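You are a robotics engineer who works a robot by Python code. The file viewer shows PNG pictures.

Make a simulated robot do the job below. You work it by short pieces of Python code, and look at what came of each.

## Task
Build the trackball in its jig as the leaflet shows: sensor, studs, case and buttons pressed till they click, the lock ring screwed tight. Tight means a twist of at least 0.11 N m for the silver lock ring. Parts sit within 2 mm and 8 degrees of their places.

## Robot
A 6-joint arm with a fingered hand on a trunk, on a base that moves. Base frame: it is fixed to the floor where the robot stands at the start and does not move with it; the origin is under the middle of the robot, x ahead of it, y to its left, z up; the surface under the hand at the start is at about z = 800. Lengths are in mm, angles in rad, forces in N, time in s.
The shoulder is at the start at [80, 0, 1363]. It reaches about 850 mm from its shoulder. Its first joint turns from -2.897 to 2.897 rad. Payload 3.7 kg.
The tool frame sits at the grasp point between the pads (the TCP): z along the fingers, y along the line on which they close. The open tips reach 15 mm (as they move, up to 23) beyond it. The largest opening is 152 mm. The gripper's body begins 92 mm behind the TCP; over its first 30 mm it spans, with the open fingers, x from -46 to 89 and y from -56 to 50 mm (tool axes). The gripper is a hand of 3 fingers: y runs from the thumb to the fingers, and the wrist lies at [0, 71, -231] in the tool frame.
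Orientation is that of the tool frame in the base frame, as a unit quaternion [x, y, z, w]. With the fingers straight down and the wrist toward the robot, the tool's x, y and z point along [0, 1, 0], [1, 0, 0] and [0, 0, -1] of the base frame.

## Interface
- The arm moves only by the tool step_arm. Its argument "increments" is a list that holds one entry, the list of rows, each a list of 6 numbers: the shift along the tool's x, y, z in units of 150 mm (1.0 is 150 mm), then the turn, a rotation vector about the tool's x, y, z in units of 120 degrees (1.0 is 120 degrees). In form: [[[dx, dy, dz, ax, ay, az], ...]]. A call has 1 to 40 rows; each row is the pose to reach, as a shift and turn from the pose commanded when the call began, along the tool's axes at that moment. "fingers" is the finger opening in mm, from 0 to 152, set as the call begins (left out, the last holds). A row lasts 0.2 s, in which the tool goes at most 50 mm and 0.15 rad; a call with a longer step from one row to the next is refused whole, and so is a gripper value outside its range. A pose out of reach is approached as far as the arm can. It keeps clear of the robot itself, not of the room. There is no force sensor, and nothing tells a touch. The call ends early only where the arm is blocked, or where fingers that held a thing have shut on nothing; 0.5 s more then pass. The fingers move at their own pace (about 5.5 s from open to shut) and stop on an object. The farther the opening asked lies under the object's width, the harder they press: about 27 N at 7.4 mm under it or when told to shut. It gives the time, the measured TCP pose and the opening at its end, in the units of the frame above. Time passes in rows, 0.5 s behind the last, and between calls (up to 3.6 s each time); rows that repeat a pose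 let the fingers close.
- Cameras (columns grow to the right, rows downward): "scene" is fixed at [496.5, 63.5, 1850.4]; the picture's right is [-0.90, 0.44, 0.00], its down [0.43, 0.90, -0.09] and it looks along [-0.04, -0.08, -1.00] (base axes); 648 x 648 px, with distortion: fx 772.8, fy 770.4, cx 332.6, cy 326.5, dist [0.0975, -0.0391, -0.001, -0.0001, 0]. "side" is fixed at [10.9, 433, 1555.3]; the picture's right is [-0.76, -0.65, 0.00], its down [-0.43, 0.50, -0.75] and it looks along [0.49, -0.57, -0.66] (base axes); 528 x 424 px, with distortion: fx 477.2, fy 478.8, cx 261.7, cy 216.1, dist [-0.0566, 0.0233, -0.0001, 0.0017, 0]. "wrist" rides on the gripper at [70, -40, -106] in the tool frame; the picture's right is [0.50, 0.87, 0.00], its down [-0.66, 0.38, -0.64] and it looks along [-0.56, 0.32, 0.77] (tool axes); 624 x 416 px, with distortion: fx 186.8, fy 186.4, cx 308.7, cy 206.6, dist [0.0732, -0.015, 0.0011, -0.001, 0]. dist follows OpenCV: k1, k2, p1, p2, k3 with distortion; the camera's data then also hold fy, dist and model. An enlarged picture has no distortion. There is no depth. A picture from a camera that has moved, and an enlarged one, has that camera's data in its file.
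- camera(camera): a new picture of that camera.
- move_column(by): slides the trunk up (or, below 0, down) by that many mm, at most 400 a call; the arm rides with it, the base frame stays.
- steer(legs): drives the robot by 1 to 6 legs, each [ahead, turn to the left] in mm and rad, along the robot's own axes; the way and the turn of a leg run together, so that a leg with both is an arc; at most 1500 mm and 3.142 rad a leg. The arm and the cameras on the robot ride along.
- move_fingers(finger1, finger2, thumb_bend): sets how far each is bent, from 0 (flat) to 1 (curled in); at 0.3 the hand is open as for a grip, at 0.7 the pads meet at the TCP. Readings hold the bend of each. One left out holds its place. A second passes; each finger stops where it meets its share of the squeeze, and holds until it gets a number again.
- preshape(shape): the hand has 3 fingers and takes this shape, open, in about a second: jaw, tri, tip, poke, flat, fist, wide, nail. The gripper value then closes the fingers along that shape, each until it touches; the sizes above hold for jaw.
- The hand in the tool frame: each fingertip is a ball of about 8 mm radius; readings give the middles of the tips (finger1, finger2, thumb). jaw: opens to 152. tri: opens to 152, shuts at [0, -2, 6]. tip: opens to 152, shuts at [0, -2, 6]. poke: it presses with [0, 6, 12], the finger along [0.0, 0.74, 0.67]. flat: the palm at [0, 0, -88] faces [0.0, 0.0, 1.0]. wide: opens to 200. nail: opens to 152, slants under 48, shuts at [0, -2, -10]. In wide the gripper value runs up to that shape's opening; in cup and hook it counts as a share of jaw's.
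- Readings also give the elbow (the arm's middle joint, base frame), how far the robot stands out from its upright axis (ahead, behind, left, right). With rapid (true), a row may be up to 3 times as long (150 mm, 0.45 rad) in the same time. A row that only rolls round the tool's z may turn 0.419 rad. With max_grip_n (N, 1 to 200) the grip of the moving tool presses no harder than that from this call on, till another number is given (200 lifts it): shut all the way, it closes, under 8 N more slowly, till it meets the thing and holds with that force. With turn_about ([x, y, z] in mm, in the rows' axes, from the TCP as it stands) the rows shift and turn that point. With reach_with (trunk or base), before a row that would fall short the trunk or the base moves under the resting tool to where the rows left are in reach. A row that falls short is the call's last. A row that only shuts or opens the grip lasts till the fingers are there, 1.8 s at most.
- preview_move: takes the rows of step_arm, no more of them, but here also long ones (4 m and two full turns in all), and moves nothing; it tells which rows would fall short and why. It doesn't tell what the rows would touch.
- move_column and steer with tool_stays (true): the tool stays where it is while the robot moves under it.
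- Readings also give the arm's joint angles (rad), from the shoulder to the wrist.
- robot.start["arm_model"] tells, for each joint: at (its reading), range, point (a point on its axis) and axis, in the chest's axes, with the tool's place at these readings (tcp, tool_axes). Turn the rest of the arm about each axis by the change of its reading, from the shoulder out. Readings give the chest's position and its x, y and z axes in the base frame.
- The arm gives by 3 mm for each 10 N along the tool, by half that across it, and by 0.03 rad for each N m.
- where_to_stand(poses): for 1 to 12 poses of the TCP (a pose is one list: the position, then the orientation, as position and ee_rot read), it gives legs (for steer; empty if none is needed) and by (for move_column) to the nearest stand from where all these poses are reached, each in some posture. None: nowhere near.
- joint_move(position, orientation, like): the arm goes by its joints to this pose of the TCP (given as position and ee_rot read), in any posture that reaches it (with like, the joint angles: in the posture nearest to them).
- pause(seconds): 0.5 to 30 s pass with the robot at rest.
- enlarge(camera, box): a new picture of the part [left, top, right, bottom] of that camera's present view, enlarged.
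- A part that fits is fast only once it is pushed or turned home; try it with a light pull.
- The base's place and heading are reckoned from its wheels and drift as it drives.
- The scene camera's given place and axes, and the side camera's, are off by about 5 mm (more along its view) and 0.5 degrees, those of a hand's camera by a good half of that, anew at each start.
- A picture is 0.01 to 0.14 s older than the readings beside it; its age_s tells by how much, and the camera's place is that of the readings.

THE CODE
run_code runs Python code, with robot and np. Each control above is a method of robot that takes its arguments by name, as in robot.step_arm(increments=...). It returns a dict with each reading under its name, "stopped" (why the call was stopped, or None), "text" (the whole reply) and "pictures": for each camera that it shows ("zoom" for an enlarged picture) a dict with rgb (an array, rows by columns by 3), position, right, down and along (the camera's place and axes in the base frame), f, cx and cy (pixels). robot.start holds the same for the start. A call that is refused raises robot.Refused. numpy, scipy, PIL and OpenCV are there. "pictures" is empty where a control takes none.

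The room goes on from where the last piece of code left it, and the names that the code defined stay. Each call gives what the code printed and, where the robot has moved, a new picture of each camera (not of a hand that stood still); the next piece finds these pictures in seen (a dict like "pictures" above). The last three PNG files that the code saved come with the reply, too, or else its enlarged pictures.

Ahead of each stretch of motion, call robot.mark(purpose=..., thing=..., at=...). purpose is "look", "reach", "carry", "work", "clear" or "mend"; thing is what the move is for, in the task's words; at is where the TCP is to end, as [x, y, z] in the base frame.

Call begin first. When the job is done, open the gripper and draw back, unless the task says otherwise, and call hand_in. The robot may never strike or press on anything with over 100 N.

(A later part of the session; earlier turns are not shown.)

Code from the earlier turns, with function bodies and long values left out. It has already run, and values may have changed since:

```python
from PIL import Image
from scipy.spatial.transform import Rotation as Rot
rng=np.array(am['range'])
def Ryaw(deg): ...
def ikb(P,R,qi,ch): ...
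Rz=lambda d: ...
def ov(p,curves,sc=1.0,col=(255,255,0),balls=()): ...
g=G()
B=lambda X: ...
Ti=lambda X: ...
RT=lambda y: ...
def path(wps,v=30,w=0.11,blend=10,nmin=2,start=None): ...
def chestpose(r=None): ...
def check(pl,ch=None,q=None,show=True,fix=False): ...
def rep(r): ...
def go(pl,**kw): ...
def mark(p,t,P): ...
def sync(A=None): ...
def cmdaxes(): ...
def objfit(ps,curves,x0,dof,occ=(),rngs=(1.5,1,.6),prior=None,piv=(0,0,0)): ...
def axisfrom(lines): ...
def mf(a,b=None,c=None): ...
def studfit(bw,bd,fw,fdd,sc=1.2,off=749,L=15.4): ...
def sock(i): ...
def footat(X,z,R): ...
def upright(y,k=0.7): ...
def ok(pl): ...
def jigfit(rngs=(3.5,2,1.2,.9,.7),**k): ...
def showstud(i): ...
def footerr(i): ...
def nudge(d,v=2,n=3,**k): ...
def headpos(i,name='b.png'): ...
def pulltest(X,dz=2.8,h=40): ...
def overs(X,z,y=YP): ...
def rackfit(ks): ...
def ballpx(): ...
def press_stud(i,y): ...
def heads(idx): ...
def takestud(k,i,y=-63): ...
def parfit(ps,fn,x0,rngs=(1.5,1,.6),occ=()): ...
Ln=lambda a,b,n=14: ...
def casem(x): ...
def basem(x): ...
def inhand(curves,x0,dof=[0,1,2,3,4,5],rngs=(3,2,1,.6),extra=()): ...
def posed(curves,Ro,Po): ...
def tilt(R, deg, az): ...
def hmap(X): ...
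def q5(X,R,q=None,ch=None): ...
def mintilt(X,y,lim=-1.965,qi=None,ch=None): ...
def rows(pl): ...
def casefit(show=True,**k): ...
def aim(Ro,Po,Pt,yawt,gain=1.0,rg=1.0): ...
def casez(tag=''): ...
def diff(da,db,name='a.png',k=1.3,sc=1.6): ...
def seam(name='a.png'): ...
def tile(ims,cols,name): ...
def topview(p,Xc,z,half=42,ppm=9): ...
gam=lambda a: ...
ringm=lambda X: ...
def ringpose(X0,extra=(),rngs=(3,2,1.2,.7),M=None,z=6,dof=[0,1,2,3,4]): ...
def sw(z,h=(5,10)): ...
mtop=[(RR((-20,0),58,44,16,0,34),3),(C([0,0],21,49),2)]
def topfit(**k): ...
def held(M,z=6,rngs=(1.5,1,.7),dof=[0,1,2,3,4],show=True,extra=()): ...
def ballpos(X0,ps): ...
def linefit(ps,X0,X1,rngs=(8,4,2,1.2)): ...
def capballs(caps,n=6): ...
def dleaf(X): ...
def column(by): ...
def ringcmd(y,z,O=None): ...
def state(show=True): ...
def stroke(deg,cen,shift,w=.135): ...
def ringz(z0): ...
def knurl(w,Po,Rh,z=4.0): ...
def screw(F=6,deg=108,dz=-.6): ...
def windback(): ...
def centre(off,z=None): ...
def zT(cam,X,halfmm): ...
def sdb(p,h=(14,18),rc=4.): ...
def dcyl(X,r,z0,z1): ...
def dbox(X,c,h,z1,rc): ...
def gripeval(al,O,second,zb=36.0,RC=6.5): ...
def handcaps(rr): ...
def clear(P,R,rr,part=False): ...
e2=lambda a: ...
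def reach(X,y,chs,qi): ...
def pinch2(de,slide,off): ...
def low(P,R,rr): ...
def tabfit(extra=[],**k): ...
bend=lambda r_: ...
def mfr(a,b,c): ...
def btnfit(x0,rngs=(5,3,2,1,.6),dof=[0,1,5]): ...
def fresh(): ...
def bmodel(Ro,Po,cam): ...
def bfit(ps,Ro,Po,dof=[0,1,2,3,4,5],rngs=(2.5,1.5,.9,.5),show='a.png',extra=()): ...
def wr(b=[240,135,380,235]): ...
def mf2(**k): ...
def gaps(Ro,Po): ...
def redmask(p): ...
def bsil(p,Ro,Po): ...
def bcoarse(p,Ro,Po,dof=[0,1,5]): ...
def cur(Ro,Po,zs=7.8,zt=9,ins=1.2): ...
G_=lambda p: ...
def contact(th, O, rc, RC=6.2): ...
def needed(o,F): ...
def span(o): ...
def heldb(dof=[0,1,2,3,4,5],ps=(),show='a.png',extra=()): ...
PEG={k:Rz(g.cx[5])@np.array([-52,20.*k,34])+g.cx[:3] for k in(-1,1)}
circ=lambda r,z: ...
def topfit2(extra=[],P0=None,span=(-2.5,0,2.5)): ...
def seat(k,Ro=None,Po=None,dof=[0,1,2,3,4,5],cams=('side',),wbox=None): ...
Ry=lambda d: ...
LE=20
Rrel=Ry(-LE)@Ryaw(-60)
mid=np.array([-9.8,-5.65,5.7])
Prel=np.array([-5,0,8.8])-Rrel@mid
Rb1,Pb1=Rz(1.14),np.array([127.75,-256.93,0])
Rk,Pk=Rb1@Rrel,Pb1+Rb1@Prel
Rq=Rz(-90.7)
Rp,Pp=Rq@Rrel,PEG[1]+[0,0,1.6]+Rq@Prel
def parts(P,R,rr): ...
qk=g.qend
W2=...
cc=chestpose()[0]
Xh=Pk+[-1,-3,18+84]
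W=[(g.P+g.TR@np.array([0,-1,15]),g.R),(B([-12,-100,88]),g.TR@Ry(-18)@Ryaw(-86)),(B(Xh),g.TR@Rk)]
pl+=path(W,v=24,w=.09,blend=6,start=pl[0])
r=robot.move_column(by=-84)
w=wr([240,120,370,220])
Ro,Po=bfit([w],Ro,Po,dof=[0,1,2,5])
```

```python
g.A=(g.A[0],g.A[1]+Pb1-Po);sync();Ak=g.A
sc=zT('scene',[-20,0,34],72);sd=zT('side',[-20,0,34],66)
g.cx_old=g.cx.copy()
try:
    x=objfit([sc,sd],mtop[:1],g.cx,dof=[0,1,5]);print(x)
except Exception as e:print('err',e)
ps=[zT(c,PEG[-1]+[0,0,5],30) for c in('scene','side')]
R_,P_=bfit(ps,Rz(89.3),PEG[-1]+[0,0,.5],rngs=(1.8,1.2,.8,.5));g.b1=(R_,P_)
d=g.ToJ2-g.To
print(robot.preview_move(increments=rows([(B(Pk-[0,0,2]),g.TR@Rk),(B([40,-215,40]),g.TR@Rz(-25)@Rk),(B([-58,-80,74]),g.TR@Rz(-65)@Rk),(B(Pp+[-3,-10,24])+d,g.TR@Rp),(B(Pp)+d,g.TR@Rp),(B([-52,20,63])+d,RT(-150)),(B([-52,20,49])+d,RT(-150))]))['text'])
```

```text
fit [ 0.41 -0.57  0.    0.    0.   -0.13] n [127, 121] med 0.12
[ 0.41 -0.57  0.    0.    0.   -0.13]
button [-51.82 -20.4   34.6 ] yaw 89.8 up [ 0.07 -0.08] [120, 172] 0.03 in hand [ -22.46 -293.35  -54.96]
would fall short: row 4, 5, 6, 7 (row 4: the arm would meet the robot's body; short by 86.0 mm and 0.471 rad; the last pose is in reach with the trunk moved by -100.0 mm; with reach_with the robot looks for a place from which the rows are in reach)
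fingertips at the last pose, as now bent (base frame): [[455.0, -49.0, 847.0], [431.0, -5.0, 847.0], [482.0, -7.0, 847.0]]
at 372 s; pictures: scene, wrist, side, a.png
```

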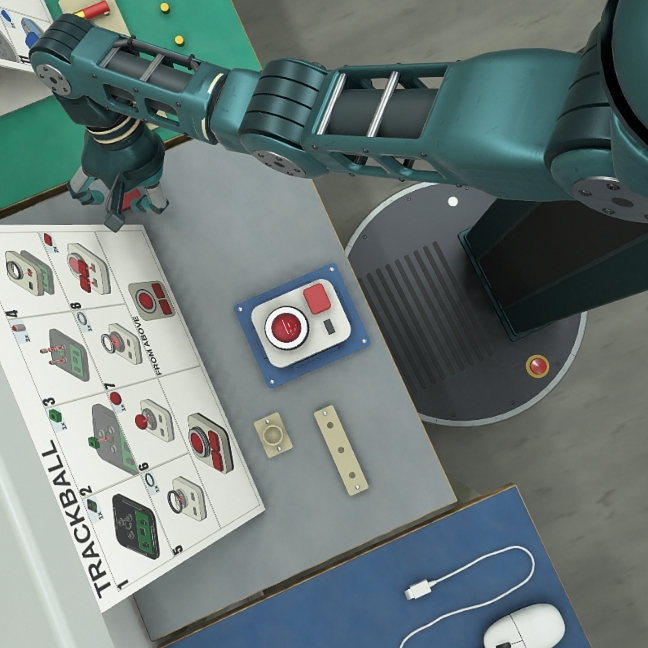

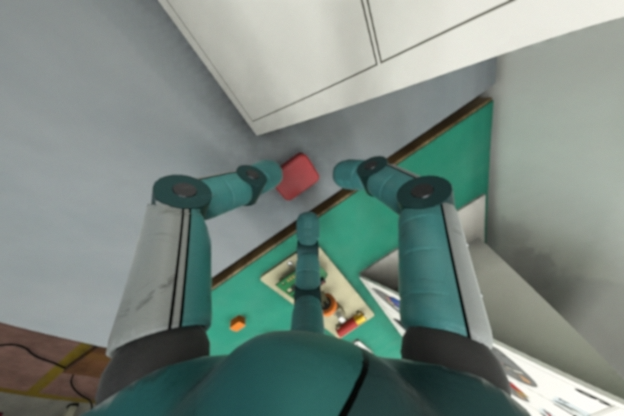

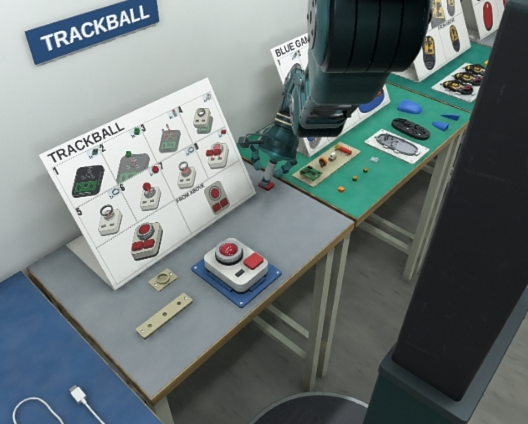

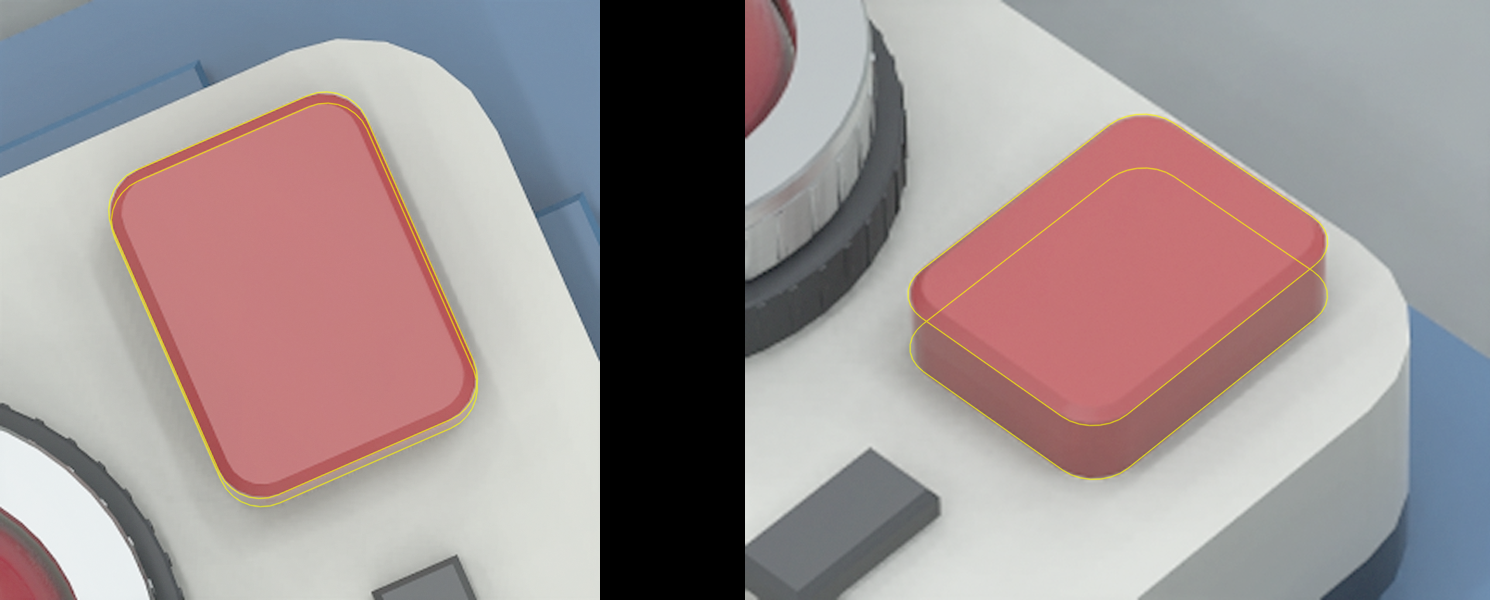

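```python
g.cx=x.copy();PEG={k:Rz(g.cx[5])@np.array([-52,20.*k,34])+g.cx[:3] for k in(-1,1)};print(PEG)
pp=zT('scene',PEG[1],20);xs=objfit([pp],sw(37,(4.7,9.7))[1:],g.cx,dof=[0,1])
g.A=Ak
for dx in(40,60,80,100):
    d=g.ToJ2-g.To+[dx,0,0]
    print(dx,robot.preview_move(increments=rows([(B(Pk-[0,0,2]),g.TR@Rk),(B([-58,-80,74])+d,g.TR@Rz(-65)@Rk),(B(Pp+[-6,-10,24])+d,g.TR@Rp),(B(Pp+[-4,0,0])+d,g.TR@Rp),(B([-52,20,63])+d,RT(-150)),(B([-52,20,49])+d,RT(-150))]))['text'][:150])
```

```text
{-1: array([-51.64, -20.45,  34.  ]), 1: array([-51.55,  19.55,  34.  ])}
fit [ 0.22 -0.45  0.    0.    0.   -0.13] n [38] med 0.04
40 every row is in reach
fingertips at the last pose, as now bent (base frame): [[495.0, -49.0, 847.0], [471.0, -5.0, 847.0], [522.0, -7.0, 847.0]]
60 every row is in reach
fingertips at the last pose, as now bent (base frame): [[515.0, -49.0, 847.0], [491.0, -5.0, 847.0], [542.0, -7.0, 847.0]]
80 every row is in reach
fingertips at the last pose, as now bent (base frame): [[535.0, -49.0, 847.0], [511.0, -5.0, 847.0], [562.0, -7.0, 847.0]]
100 every row is in reach
fingertips at the last pose, as now bent (base frame): [[555.0, -49.0, 847.0], [531.0, -5.0, 847.0], [582.0, -7.0, 847.0]]
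at 372 s; pictures: scene, wrist, side, 1546_zoom.png
```

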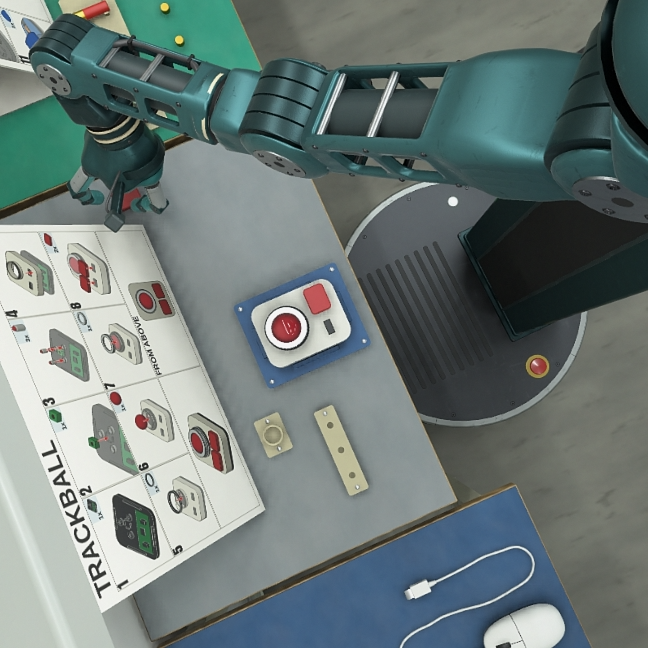

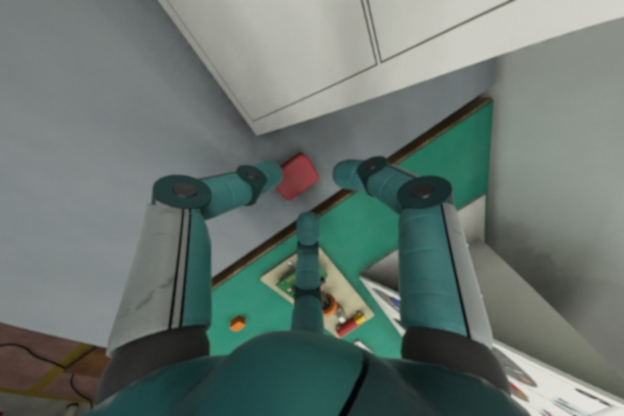

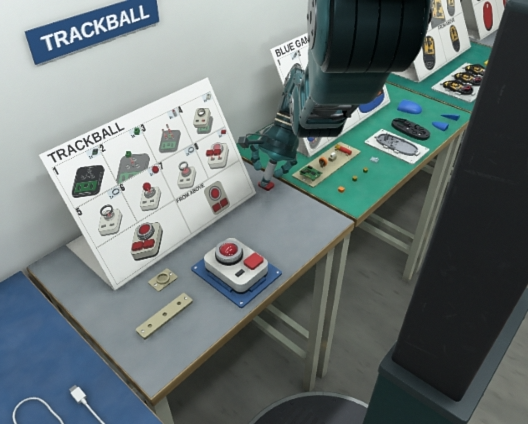

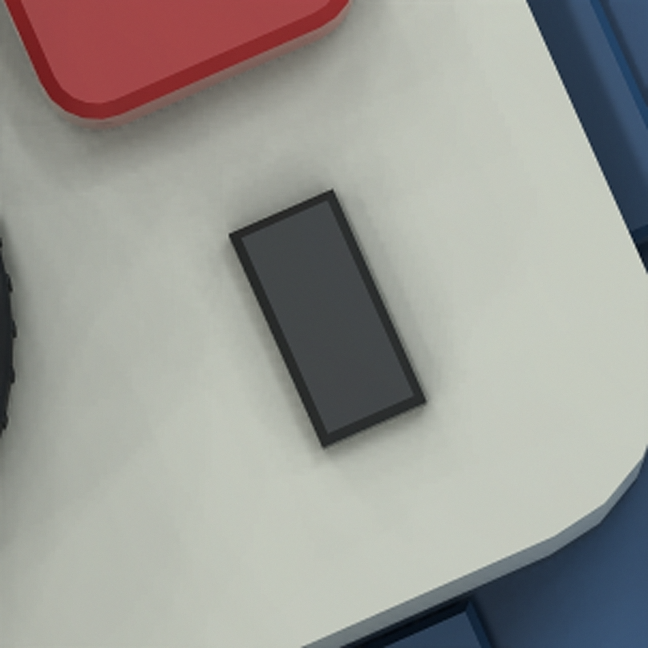

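```python
g.cx[:2]=[.28,-.5];PEG={k:Rz(g.cx[5])@np.array([-52,20.*k,34])+g.cx[:3] for k in(-1,1)}
pl=path([(B(Pk+[0,0,12]),g.TR@Rk),(B(Pk+[0,0,.6]),g.TR@Rk)],v=5,nmin=5,blend=2)
go(ok(pl))
def relfit(dof=[0,1,2,5]):
    g.A=(g.TR.T@g.R,Ti(g.P));w=wr([255,145,360,230])
    Ro,Po=bcoarse(w,Rb1,Pb1,dof=[0,1,5]);Ro,Po=bfit([w],Ro,Po,dof=dof);gaps(Ro,Po)
    print('hand',g.A[1]+Pb1-Po,'wanted',Pk)
    g.sd=zT('side',Pb1+[0,0,8],36);Image.fromarray(gam(g.sd['rgb'])).save('b.png');return Ro,Po
Ro,Po=relfit()
```

```text
t 373.8 stopped None | T pos [ 131.57 -257.18   21.54] yaw -60.45 | meas-cmd [ 0.13 -0.33  2.91] [ 0.1  0.3 -0.1] 
   w 42.6 [0.59, 0.59, 0.59] [[24.9, 14.1, 5.8], [-25.8, 15.4, 5.8], [0.6, -28.9, 6.9]] q [0.817, 0.759, 0.0, 0.478, 0.368, -1.71, 0.103] chest [166.7, -1.2, 1390.7]
button [ 127.29 -258.37   -1.93] yaw 0.69 up [0. 0.] [141] 0.06 in hand [-10.2   -4.22  17.89]
tips in button [[33.0, 1.9, 24.9], [-7.4, -24.9, 10.1], [-6.8, 26.7, 9.3]] gap [15.  10.9 12.7]
hand [ 131.89 -255.41   20.55] wanted [ 131.43 -256.85   18.03]
at 374 s; pictures: scene, wrist, side, a.png, b.png
```

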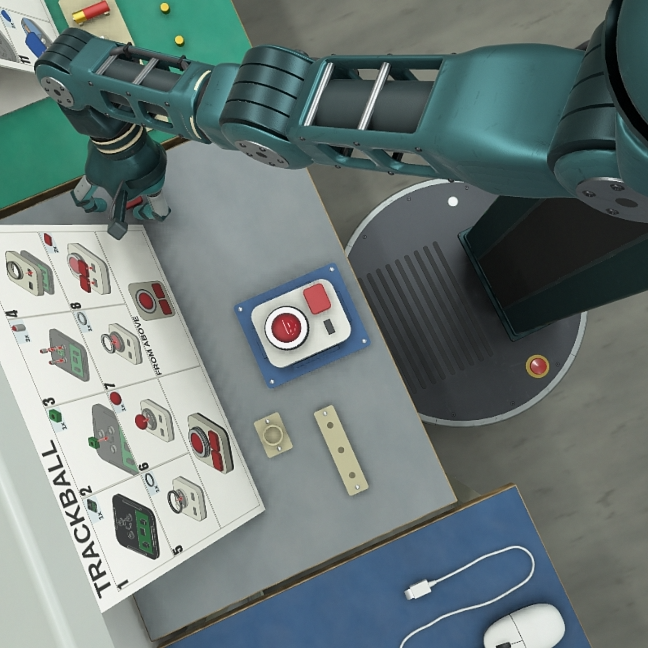

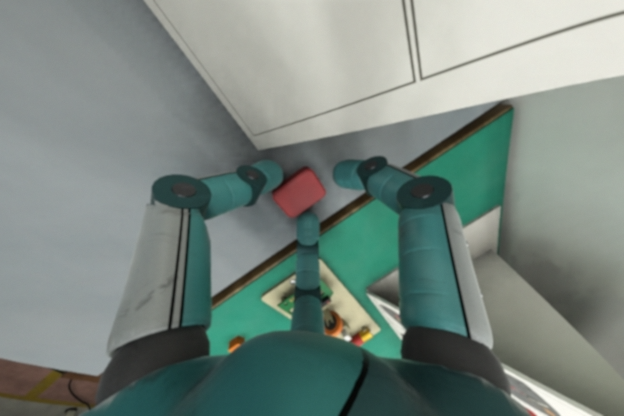

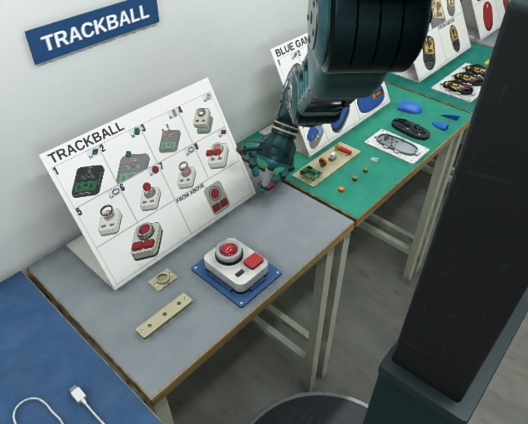

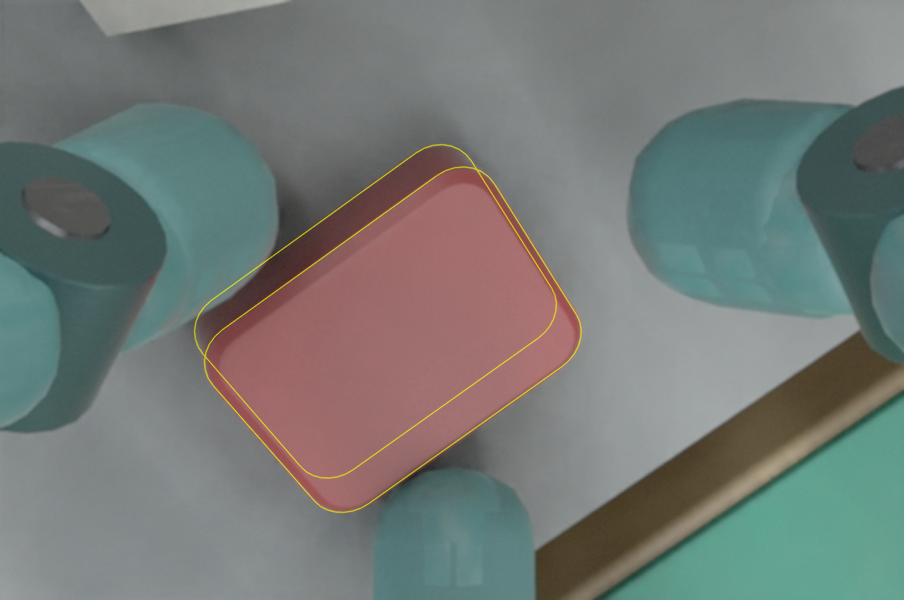

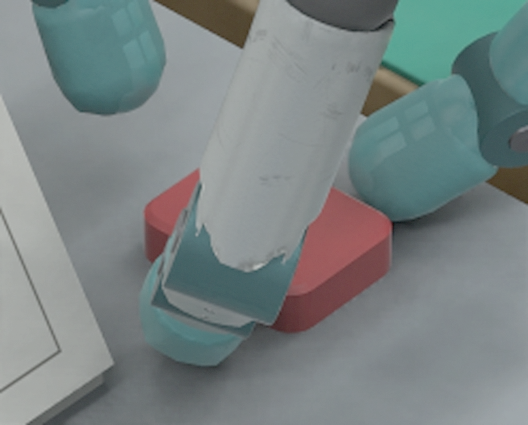

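```python
Pn=g.P+g.TR@np.array([-.6,-1.0,.5])
mark('reach','second red button',Pn)
go([(Pn,g.R)]*9,fingers=24,max_grip_n=4.5)
Ro,Po=relfit(dof=[0,1,2,3,4,5]);g.O0=g.O
```

```text
t 375.6 stopped None | T pos [ 130.06 -259.54   20.94] yaw -60.63 | meas-cmd [-0.83 -1.66  1.81] [-0.01 -0.09 -0.24] 
   w 28.7 [0.67, 0.63, 0.62] [[13.5, 8.0, 3.8], [-19.9, 10.9, 6.3], [-0.3, -23.4, 5.4]] q [0.822, 0.749, 0.0, 0.501, 0.37, -1.716, 0.098] chest [166.5, -2.1, 1390.0]
button [ 128.12 -257.3    -0.26] yaw 1.35 up [-1.42  0.12] [83] 0.04 in hand [-7.63 -5.11 17.3 ]
tips in button [[19.3, -0.9, 20.7], [-6.1, -20.0, 9.5], [-6.4, 19.5, 10.4]] gap [1.3 6.  5.5]
hand [ 130.45 -257.48   19.39] wanted [ 131.43 -256.85   18.03]
at 376 s; pictures: scene, wrist, side, a.png, b.png
```

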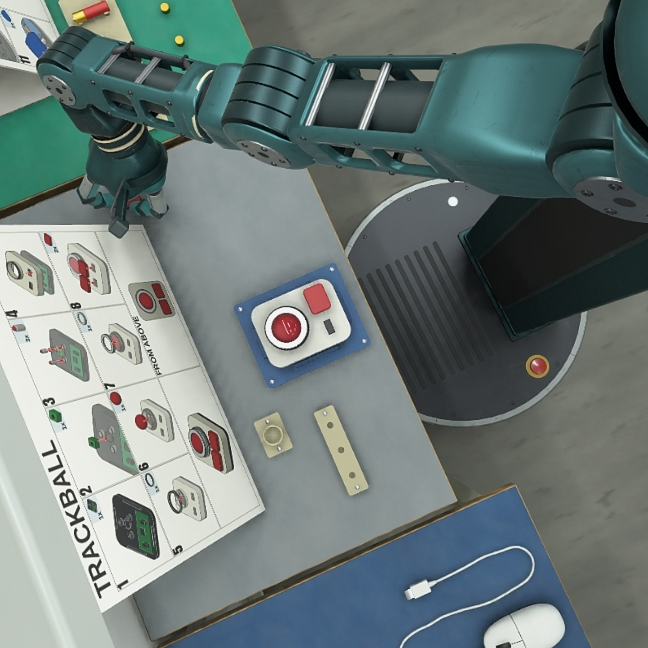

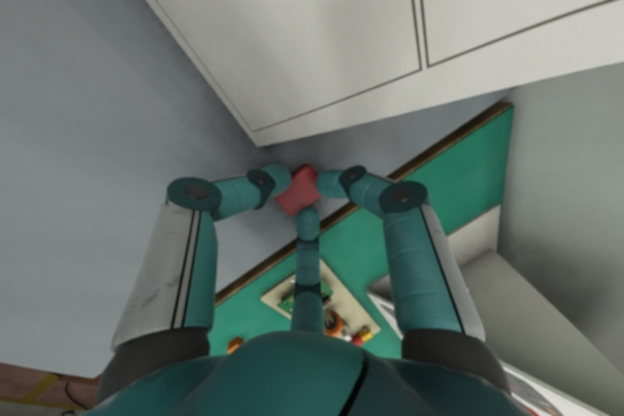

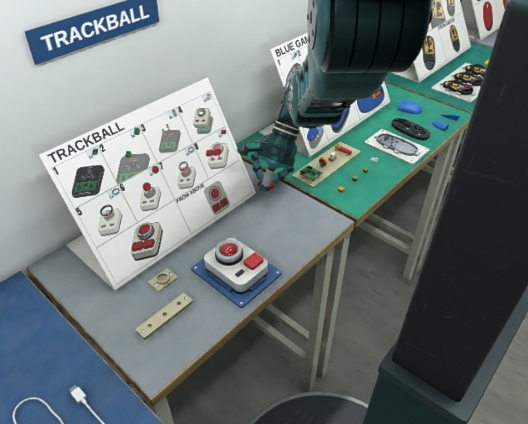

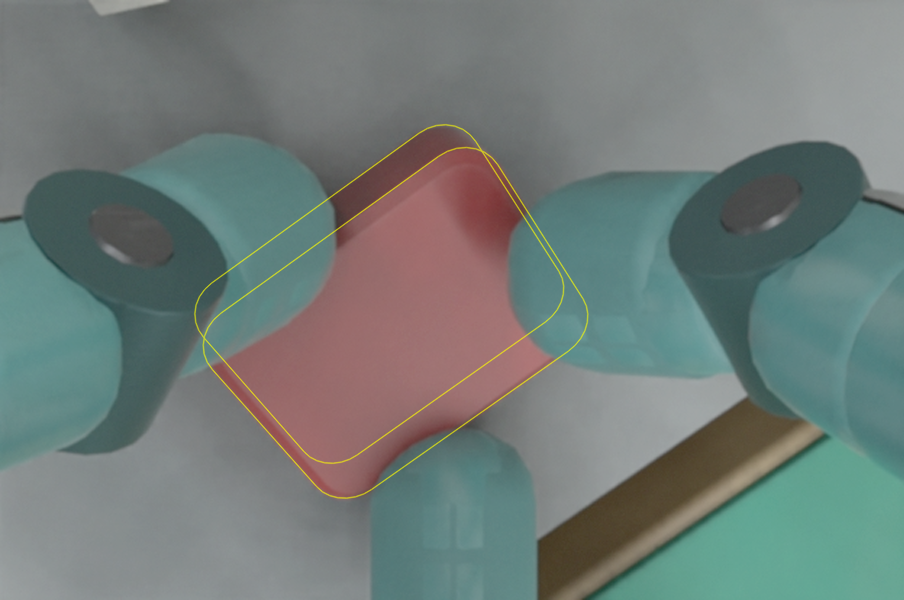

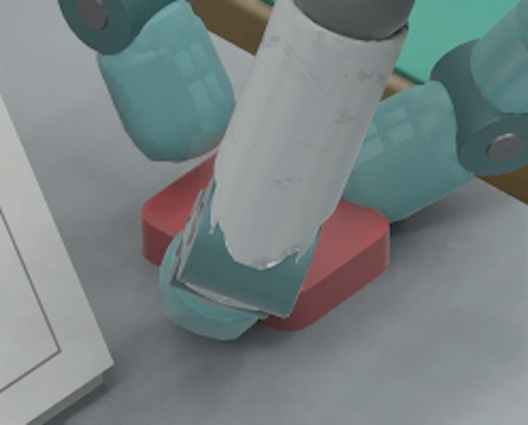

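```python
mark('carry','second red button',g.TR@Pp+g.ToJ2)
P0=g.P.copy()
pl=path([(P0+g.TR@np.array([-.5,0,4]),g.R),(P0+g.TR@np.array([-14,-1,6]),g.R)],v=3,nmin=6,blend=1.5)
try: go(ok(pl))
except RuntimeError: g.R=cmdaxes();g.P=np.array(g.last['position'])
g.A=(g.TR.T@g.R,Ti(g.P))
Ro,Po=heldb()
g.sd=zT('side',Po+[0,0,8],36);ov(G_(g.sd),cur(Ro,Po)[:2],1.4).save('b.png')
```

```text
t 377.3 stopped None | T pos [ 116.49 -260.73   25.94] yaw -60.63 | meas-cmd [-0.4  -1.87  0.81] [-0.01 -0.09 -0.24] 
   w 24.8 [0.67, 0.64, 0.63] [[13.4, 8.3, 3.9], [-16.6, 9.8, 5.8], [0.7, -19.8, 5.9]] q [0.843, 0.667, 0.0, 0.688, 0.368, -1.82, 0.119] chest [167.0, -2.4, 1390.0]
button [ 115.3  -259.41    2.53] yaw -0.92 up [ 2.65 -4.21] [40] 0.03 in hand [-8.21 -4.12 20.7 ]
tips in button [[16.5, 2.5, 25.0], [-5.5, -15.4, 14.8], [-6.5, 18.8, 12.2]] gap [-1.5  1.4  4.8]
at 377 s; pictures: scene, wrist, side, a.png, b.png
```

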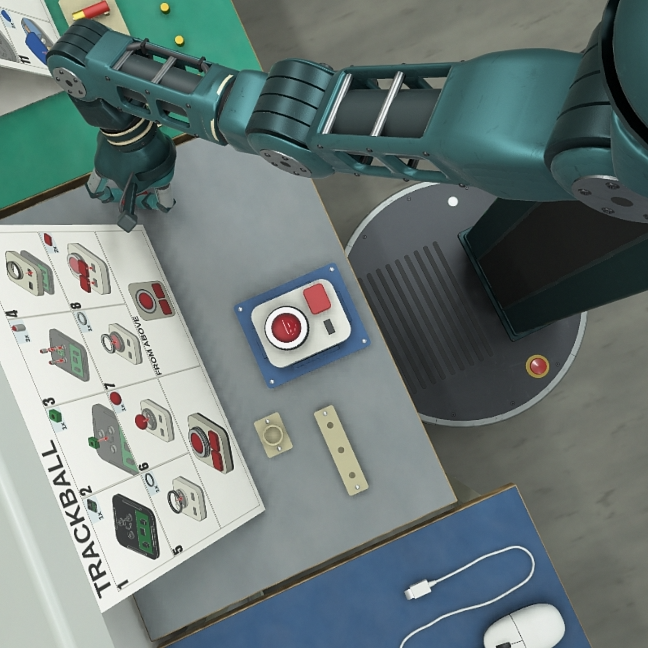

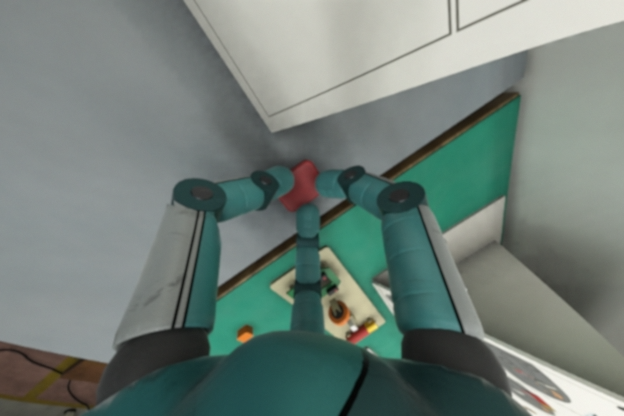

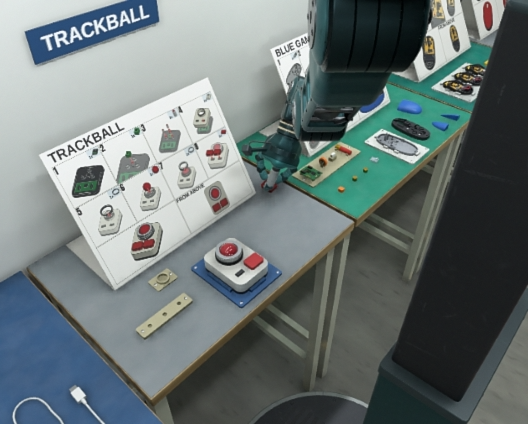

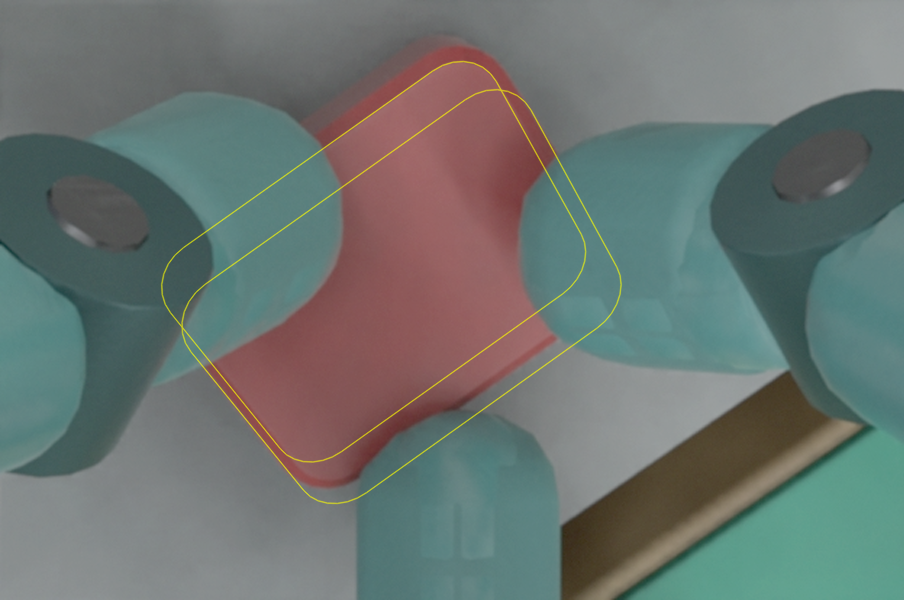

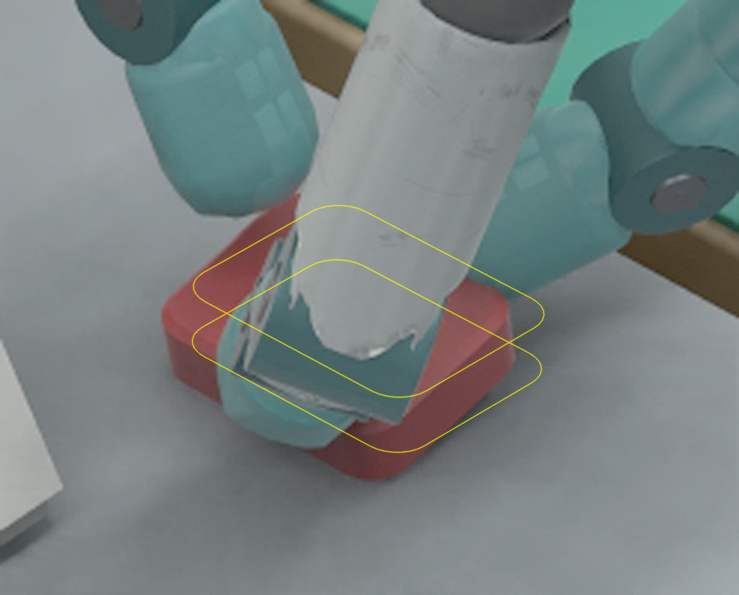

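```python
w=wr([255,145,360,230])
Ro,Po=bcoarse(w,Rot.from_rotvec([np.radians(-12),0,0]).as_matrix(),np.array([116,-255,2.5]),dof=[0,1,3,5])
Ro,Po=bfit([w,g.sd],Ro,Po);gaps(Ro,Po)
def feas(X,R,chs,qi,dx=0):
    o=[];c,A=chestpose()
    for ch in chs:
        q,e,m=ikb(A.T@(B(X)-[c[0]+dx,c[1],ch]),A.T@g.TR@R,np.array(qi,float),np.zeros(3))
        if e<1e-3 and m>.02 and q[3]>.3:o.append(ch)
    return (o[0],o[-1]) if o else None
for X in([113,-256,15],[80,-256,15],[40,-256,15]):
    print(X,[(y,feas(X,Ryaw(y),range(1260,1481,10),[.7,.7,0,.6,-.5 if y>-40 else .5,-1.8,-np.radians(y+40)*.7])) for y in(-180,-120,-90,-60,0,10,20,30,45)])
```

```text
button [ 115.7  -255.5     4.11] yaw 0.64 up [ 0.33 10.6 ] [69, 89] 0.1 in hand [-5.41 -7.02 19.39]
tips in button [[17.1, -7.9, 21.8], [-5.8, -22.1, 8.3], [-5.9, 11.6, 14.6]] gap [-0.9  8.1 -2.4]
[113, -256, 15] [(-180, (1260, 1480)), (-120, (1260, 1400)), (-90, (1320, 1360)), (-60, None), (0, (1330, 1330)), (10, (1330, 1350)), (20, (1320, 1360)), (30, (1300, 1380)), (45, (1260, 1400))]
[80, -256, 15] [(-180, (1260, 1480)), (-120, (1290, 1430)), (-90, (1350, 1390)), (-60, (1360, 1360)), (0, (1360, 1380)), (10, (1350, 1390)), (20, (1340, 1400)), (30, (1320, 1420)), (45, (1270, 1440))]
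[40, -256, 15] [(-180, (1260, 1480)), (-120, (1320, 1460)), (-90, (1380, 1430)), (-60, (1400, 1400)), (0, (1390, 1420)), (10, (1380, 1430)), (20, (1360, 1440)), (30, (1330, 1460)), (45, (1280, 1470))]
at 377 s; pictures: a.png
```

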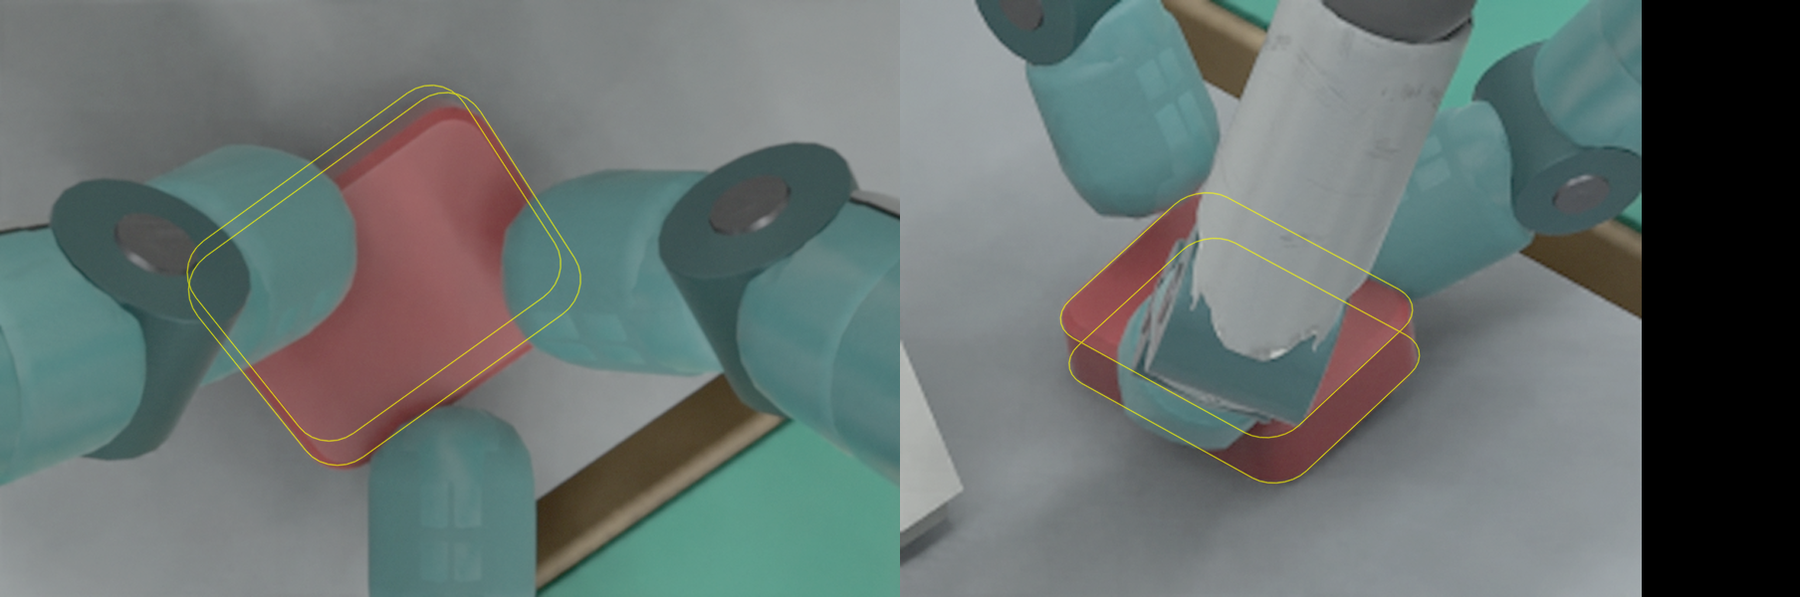

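```python
Rx=lambda d:Rot.from_rotvec([np.radians(d),0,0]).as_matrix()
cen=B([115,-256,5])
for dg,sh in((18,[-45,0,0]),(12,[-45,0,0]),(20,[-38,0,0])):
    pl=stroke(dg,cen,g.TR@np.array(sh,float),w=.035);check(pl[-1:]);print(len(pl),robot.preview_move(increments=rows(pl))['text'][:100])
# set-down with the grip that held: button in hand
Og=(Ryaw(0).T@Rz(180),np.array([0,3.5,14.9]))
for th in(8,10,12,14):
    Rb=Rx(-th)@Rz(-90);Pb=PEG[1]+[0,0,.3+18*np.sin(np.radians(th))];Rh=Rb@Og[0].T;Ph=Pb-Rh@Og[1]
    print(th,Pb,Ph,parts(Ph,Rh,[22.5,22.5,20]),parts(Ph,Rh,[26,26,26]),'thumb',Ph+Rh@[0,-20,5],feas(Ph,Rh,range(1300,1481,10),[-.5,.1,0,1.6,-.6,-1.8,-1.2]),feas(Ph+[0,0,14],Rh,range(1300,1481,10),[-.5,.1,0,1.6,-.6,-1.8,-1.2]))
for y in(90,100,110,120):print(y,feas([-52,20,66],Ryaw(y),range(1300,1481,10),[-.5,.1,0,1.6,-.6,-1.8,-1.2]))
```

```text
[  72.62 -258.15   25.13] -42 tilt 20.0 [ 0.89  0.61  0.79  0.19 -1.97 -0.23] 0.0 0.04
11 every row is in reach
fingertips at the last pose, as now bent (base frame): [[588.0, -299.0, 827.0]
[  72.38 -258.41   25.13] -48 tilt 20.0 [ 0.9   0.58  0.86  0.24 -1.98 -0.12] 0.0 0.03
8 every row is in reach
fingertips at the last pose, as now bent (base frame): [[588.0, -301.0, 827.0]
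[  79.69 -258.05   25.13] -40 tilt 20.0 [ 0.87  0.65  0.72  0.17 -1.94 -0.25] 0.0 0.07
12 every row is in reach
fingertips at the last pose, as now bent (base frame): [[595.0, -298.0, 827.0]
8 [-51.67  19.62  36.81] [-51.67  18.23  52.05] [12.8, 4.8, 4.4, 0.5, -4.6] [12.0, 4.3, 3.4, 0.3, -3.8] thumb [-51.67  -2.28  49.88] (1410, 1480) (1420, 1480)
10 [-51.67  19.62  37.43] [-51.67  18.76  52.71] [13.1, 5.2, 4.7, 0.8, -3.2] [12.2, 4.6, 3.7, 0.5, -2.2] thumb [-51.67  -1.81  51.26] (1420, 1480) (1430, 1480)
12 [-51.67  19.62  38.04] [-51.67  19.29  53.34] [13.3, 5.5, 5.0, 1.1, -1.9] [12.4, 4.9, 3.9, 0.8, -0.6] thumb [-51.67  -1.31  52.61] (1420, 1480) (1440, 1480)
14 [-51.67  19.62  38.65] [-51.67  19.83  53.96] [13.6, 5.8, 5.2, 1.4, -0.5] [12.6, 5.0, 4.2, 1.0, 0.9] thumb [-51.67  -0.79  53.95] (1430, 1480) (1450, 1480)
90 (1400, 1480)
100 (1360, 1480)
110 (1320, 1480)
120 (1300, 1480)
at 377 s; pictures: scene, wrist, side
```

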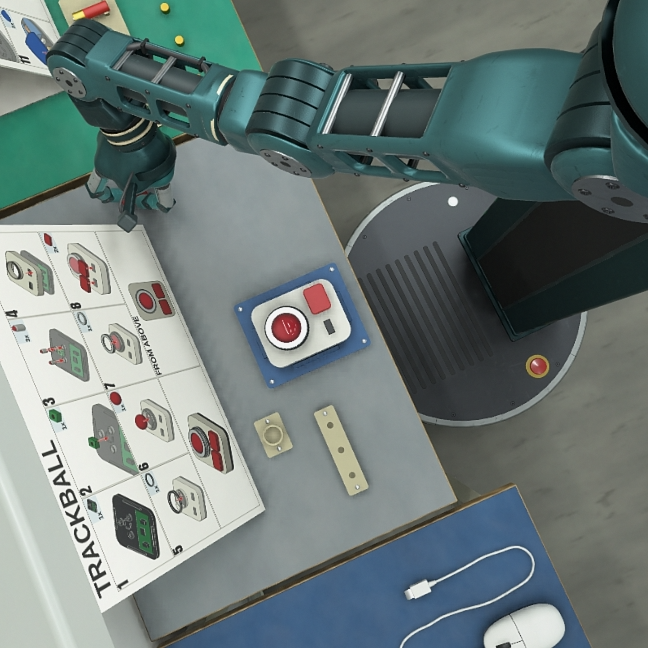

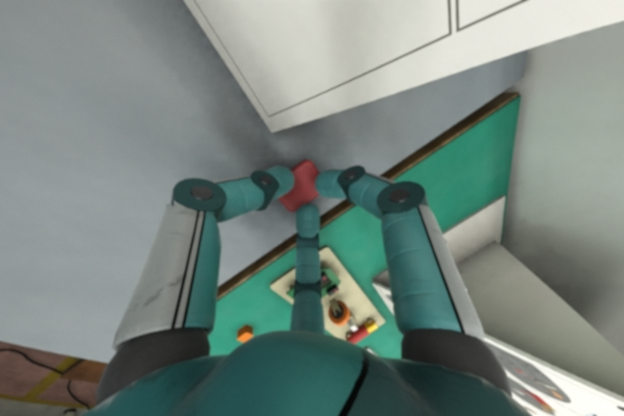

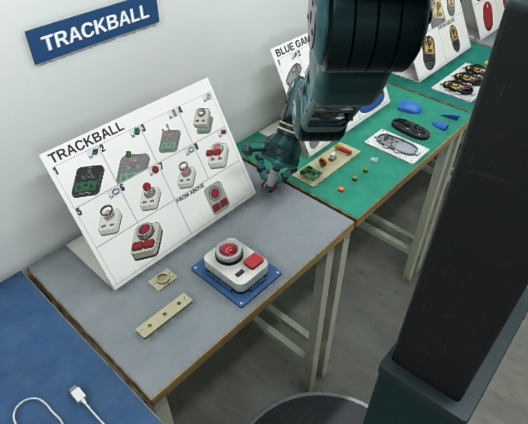

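```python
pl=stroke(18,cen,g.TR@np.array([-45.,0,-.8]),w=.035)
mark('mend','second red button',pl[-1][0])
try: go(ok(pl))
except RuntimeError: g.R=cmdaxes();g.P=np.array(g.last['position'])
g.A=(g.TR.T@g.R,Ti(g.P))
g.sd=zT('side',[72,-255,8],36)
w=wr([255,145,360,230]);Ro,Po=g.A[0]@g.O[0],g.A[1]+g.A[0]@g.O[1]
Ro,Po=bcoarse(w,Ro,Po,dof=[0,1,5])
Ro,Po=bfit([w,g.sd],Ro,Po);gaps(Ro,Po)
```

```text
t 380.1 stopped None | T pos [  72.37 -258.05   24.94] yaw -42.5 | meas-cmd [-0.25  0.11  0.61] [ 0.15 -0.13 -0.09] 
   w 24.5 [0.65, 0.63, 0.63] [[16.4, 9.1, 5.4], [-18.0, 10.3, 7.1], [0.7, -19.8, 5.9]] q [0.894, 0.614, 0.0, 0.787, 0.187, -1.965, -0.229] chest [168.8, -1.6, 1389.8]
button [  71.74 -255.99    3.66] yaw 14.33 up [-3.36 11.34] [51, 62] 0.09 in hand [-5.06 -5.61 19.38]
tips in button [[19.9, -4.9, 21.3], [-5.5, -22.5, 6.0], [-7.7, 11.8, 14.8]] gap [ 1.9  8.5 -2.2]
at 380 s; pictures: scene, wrist, side, a.png
```

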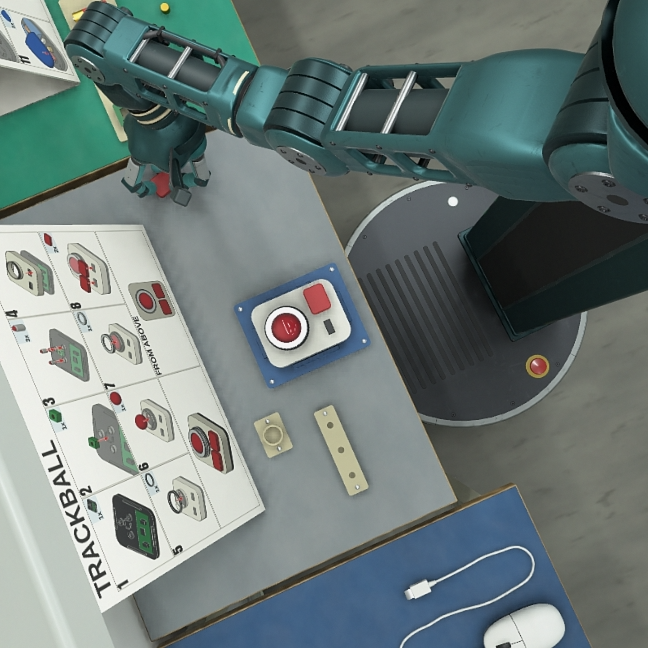

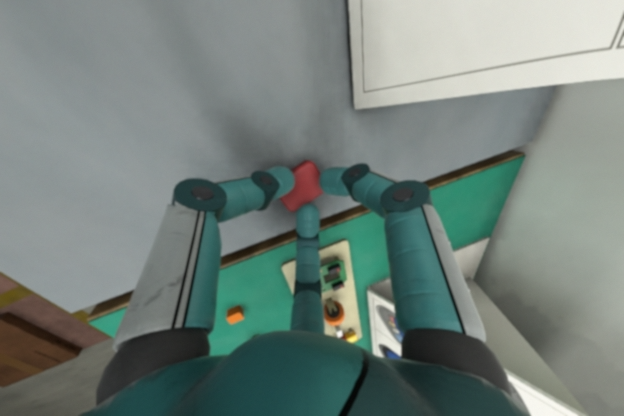

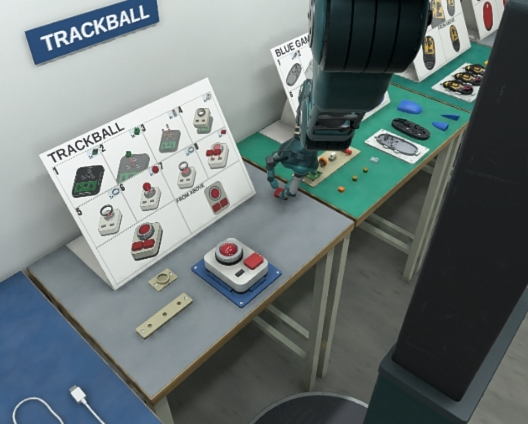

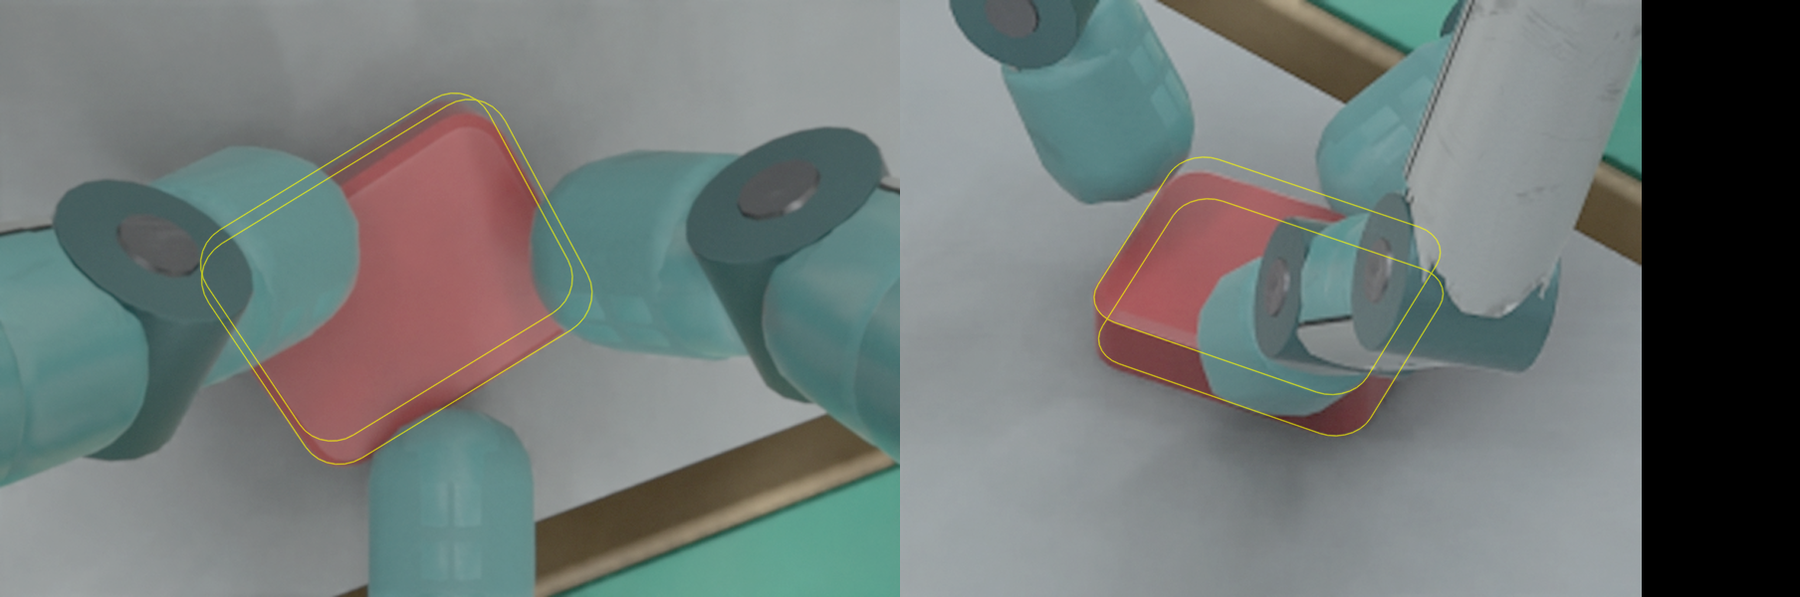

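```python
Rb1,Pb1=bfit([g.sd],Rz(13),np.array([73,-256,0.]),dof=[0,1,5],rngs=(3,2,1.2,.8,.5))
Xh=Pb1+Rb1@[-3.7,0,0]+[0,0,24]
yb=np.degrees(np.arctan2(Rb1[1,0],Rb1[0,0]))
pl=[(g.P,g.R)]+path([(g.P+g.TR@np.array([0,1,5]),g.TR@Rz(8)@Ry(-15)@Ryaw(-35)),(B(Xh),RT(yb))],v=5,w=.11,blend=3)
check(pl);print([(low(Ti(P),g.TR.T@R,[31,31,31]),clear(Ti(P),g.TR.T@R,[31,31,31])) for P,R in pl])
print(robot.preview_move(increments=rows(pl+[(B(Xh-[0,0,11]),RT(yb))]))['text'][:200])
_=check([(B(Xh-[0,0,10]),RT(yb))],q=g.qend)
print([round(float(dleaf((Ti(P)+g.TR.T@R@np.array([70,-40,-106.]))[None])[0])) for P,R in pl])
```

```text
button [  73.46 -256.18    0.  ] yaw 19.56 up [0. 0.] [74] 0.12 in hand [-5.25 -4.85 23.35]
[  72.62 -258.15   24.33] -42 tilt 20.0 [ 0.89  0.61  0.79  0.18 -1.97 -0.23] 0.0 0.04
[  72.62 -258.     25.05] -40 tilt 19.2 [ 0.88  0.6   0.82  0.16 -1.98 -0.25] 0.0 0.03
[  72.62 -257.65   26.8 ] -35 tilt 17.3 [ 0.85  0.59  0.87  0.08 -1.99 -0.29] 0.0 0.02
[  72.58 -257.31   28.43] -30 tilt 15.5 [ 0.82  0.57  0.91  0.   -2.   -0.35] 0.0 0.01
[  72.37 -257.19   28.75] -24 tilt 13.7 [ 0.79  0.58  0.91 -0.07 -2.   -0.42] 0.0 0.01
[  72.05 -257.21   28.18] -17 tilt 11.9 [ 0.77  0.59  0.88 -0.15 -1.98 -0.5 ] 0.0 0.03
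[  71.72 -257.24   27.51] -11 tilt 10.0 [ 0.74  0.6   0.85 -0.22 -1.96 -0.57] 0.0 0.04
[  71.39 -257.27   26.84] -5 tilt 8.2 [ 0.72  0.62  0.83 -0.28 -1.94 -0.65] 0.0 0.07
[  71.06 -257.31   26.18] 1 tilt 6.3 [ 0.69  0.62  0.81 -0.35 -1.92 -0.72] 0.0 0.09
[  70.73 -257.34   25.51] 6 tilt 4.4 [ 0.67  0.62  0.8  -0.42 -1.89 -0.8 ] 0.0 0.11
[  70.4  -257.38   24.84] 12 tilt 2.4 [ 0.65  0.62  0.79 -0.48 -1.87 -0.87] 0.0 0.14
[  70.1  -257.41   24.25] 17 tilt 0.7 [ 0.63  0.62  0.79 -0.54 -1.84 -0.93] 0.0 0.17
[  69.98 -257.42   24.  ] 20 tilt 0.0 [ 0.62  0.61  0.79 -0.56 -1.83 -0.95] 0.0 0.18
[(3, 35), (4, 34), (5, 33), (6, 31), (7, 31), (7, 31), (7, 32), (7, 32), (7, 34), (7, 35), (8, 37), (8, 39), (8, 40)]
every row is in reach
fingertips at the last pose, as now bent (base frame): [[574.0, -284.0, 808.0], [585.0, -316.0, 806.0], [551.0, -308.0, 807.0]]
[  69.98 -257.42   14.  ] 20 tilt 0.0 [ 0.62  0.63  0.72 -0.55 -1.78 -0.92] 0.0 0.23
[130, 131, 133, 136, 140, 143, 147, 150, 154, 157, 160, 162, 163]
at 380 s; pictures: scene, wrist, side, a.png
```

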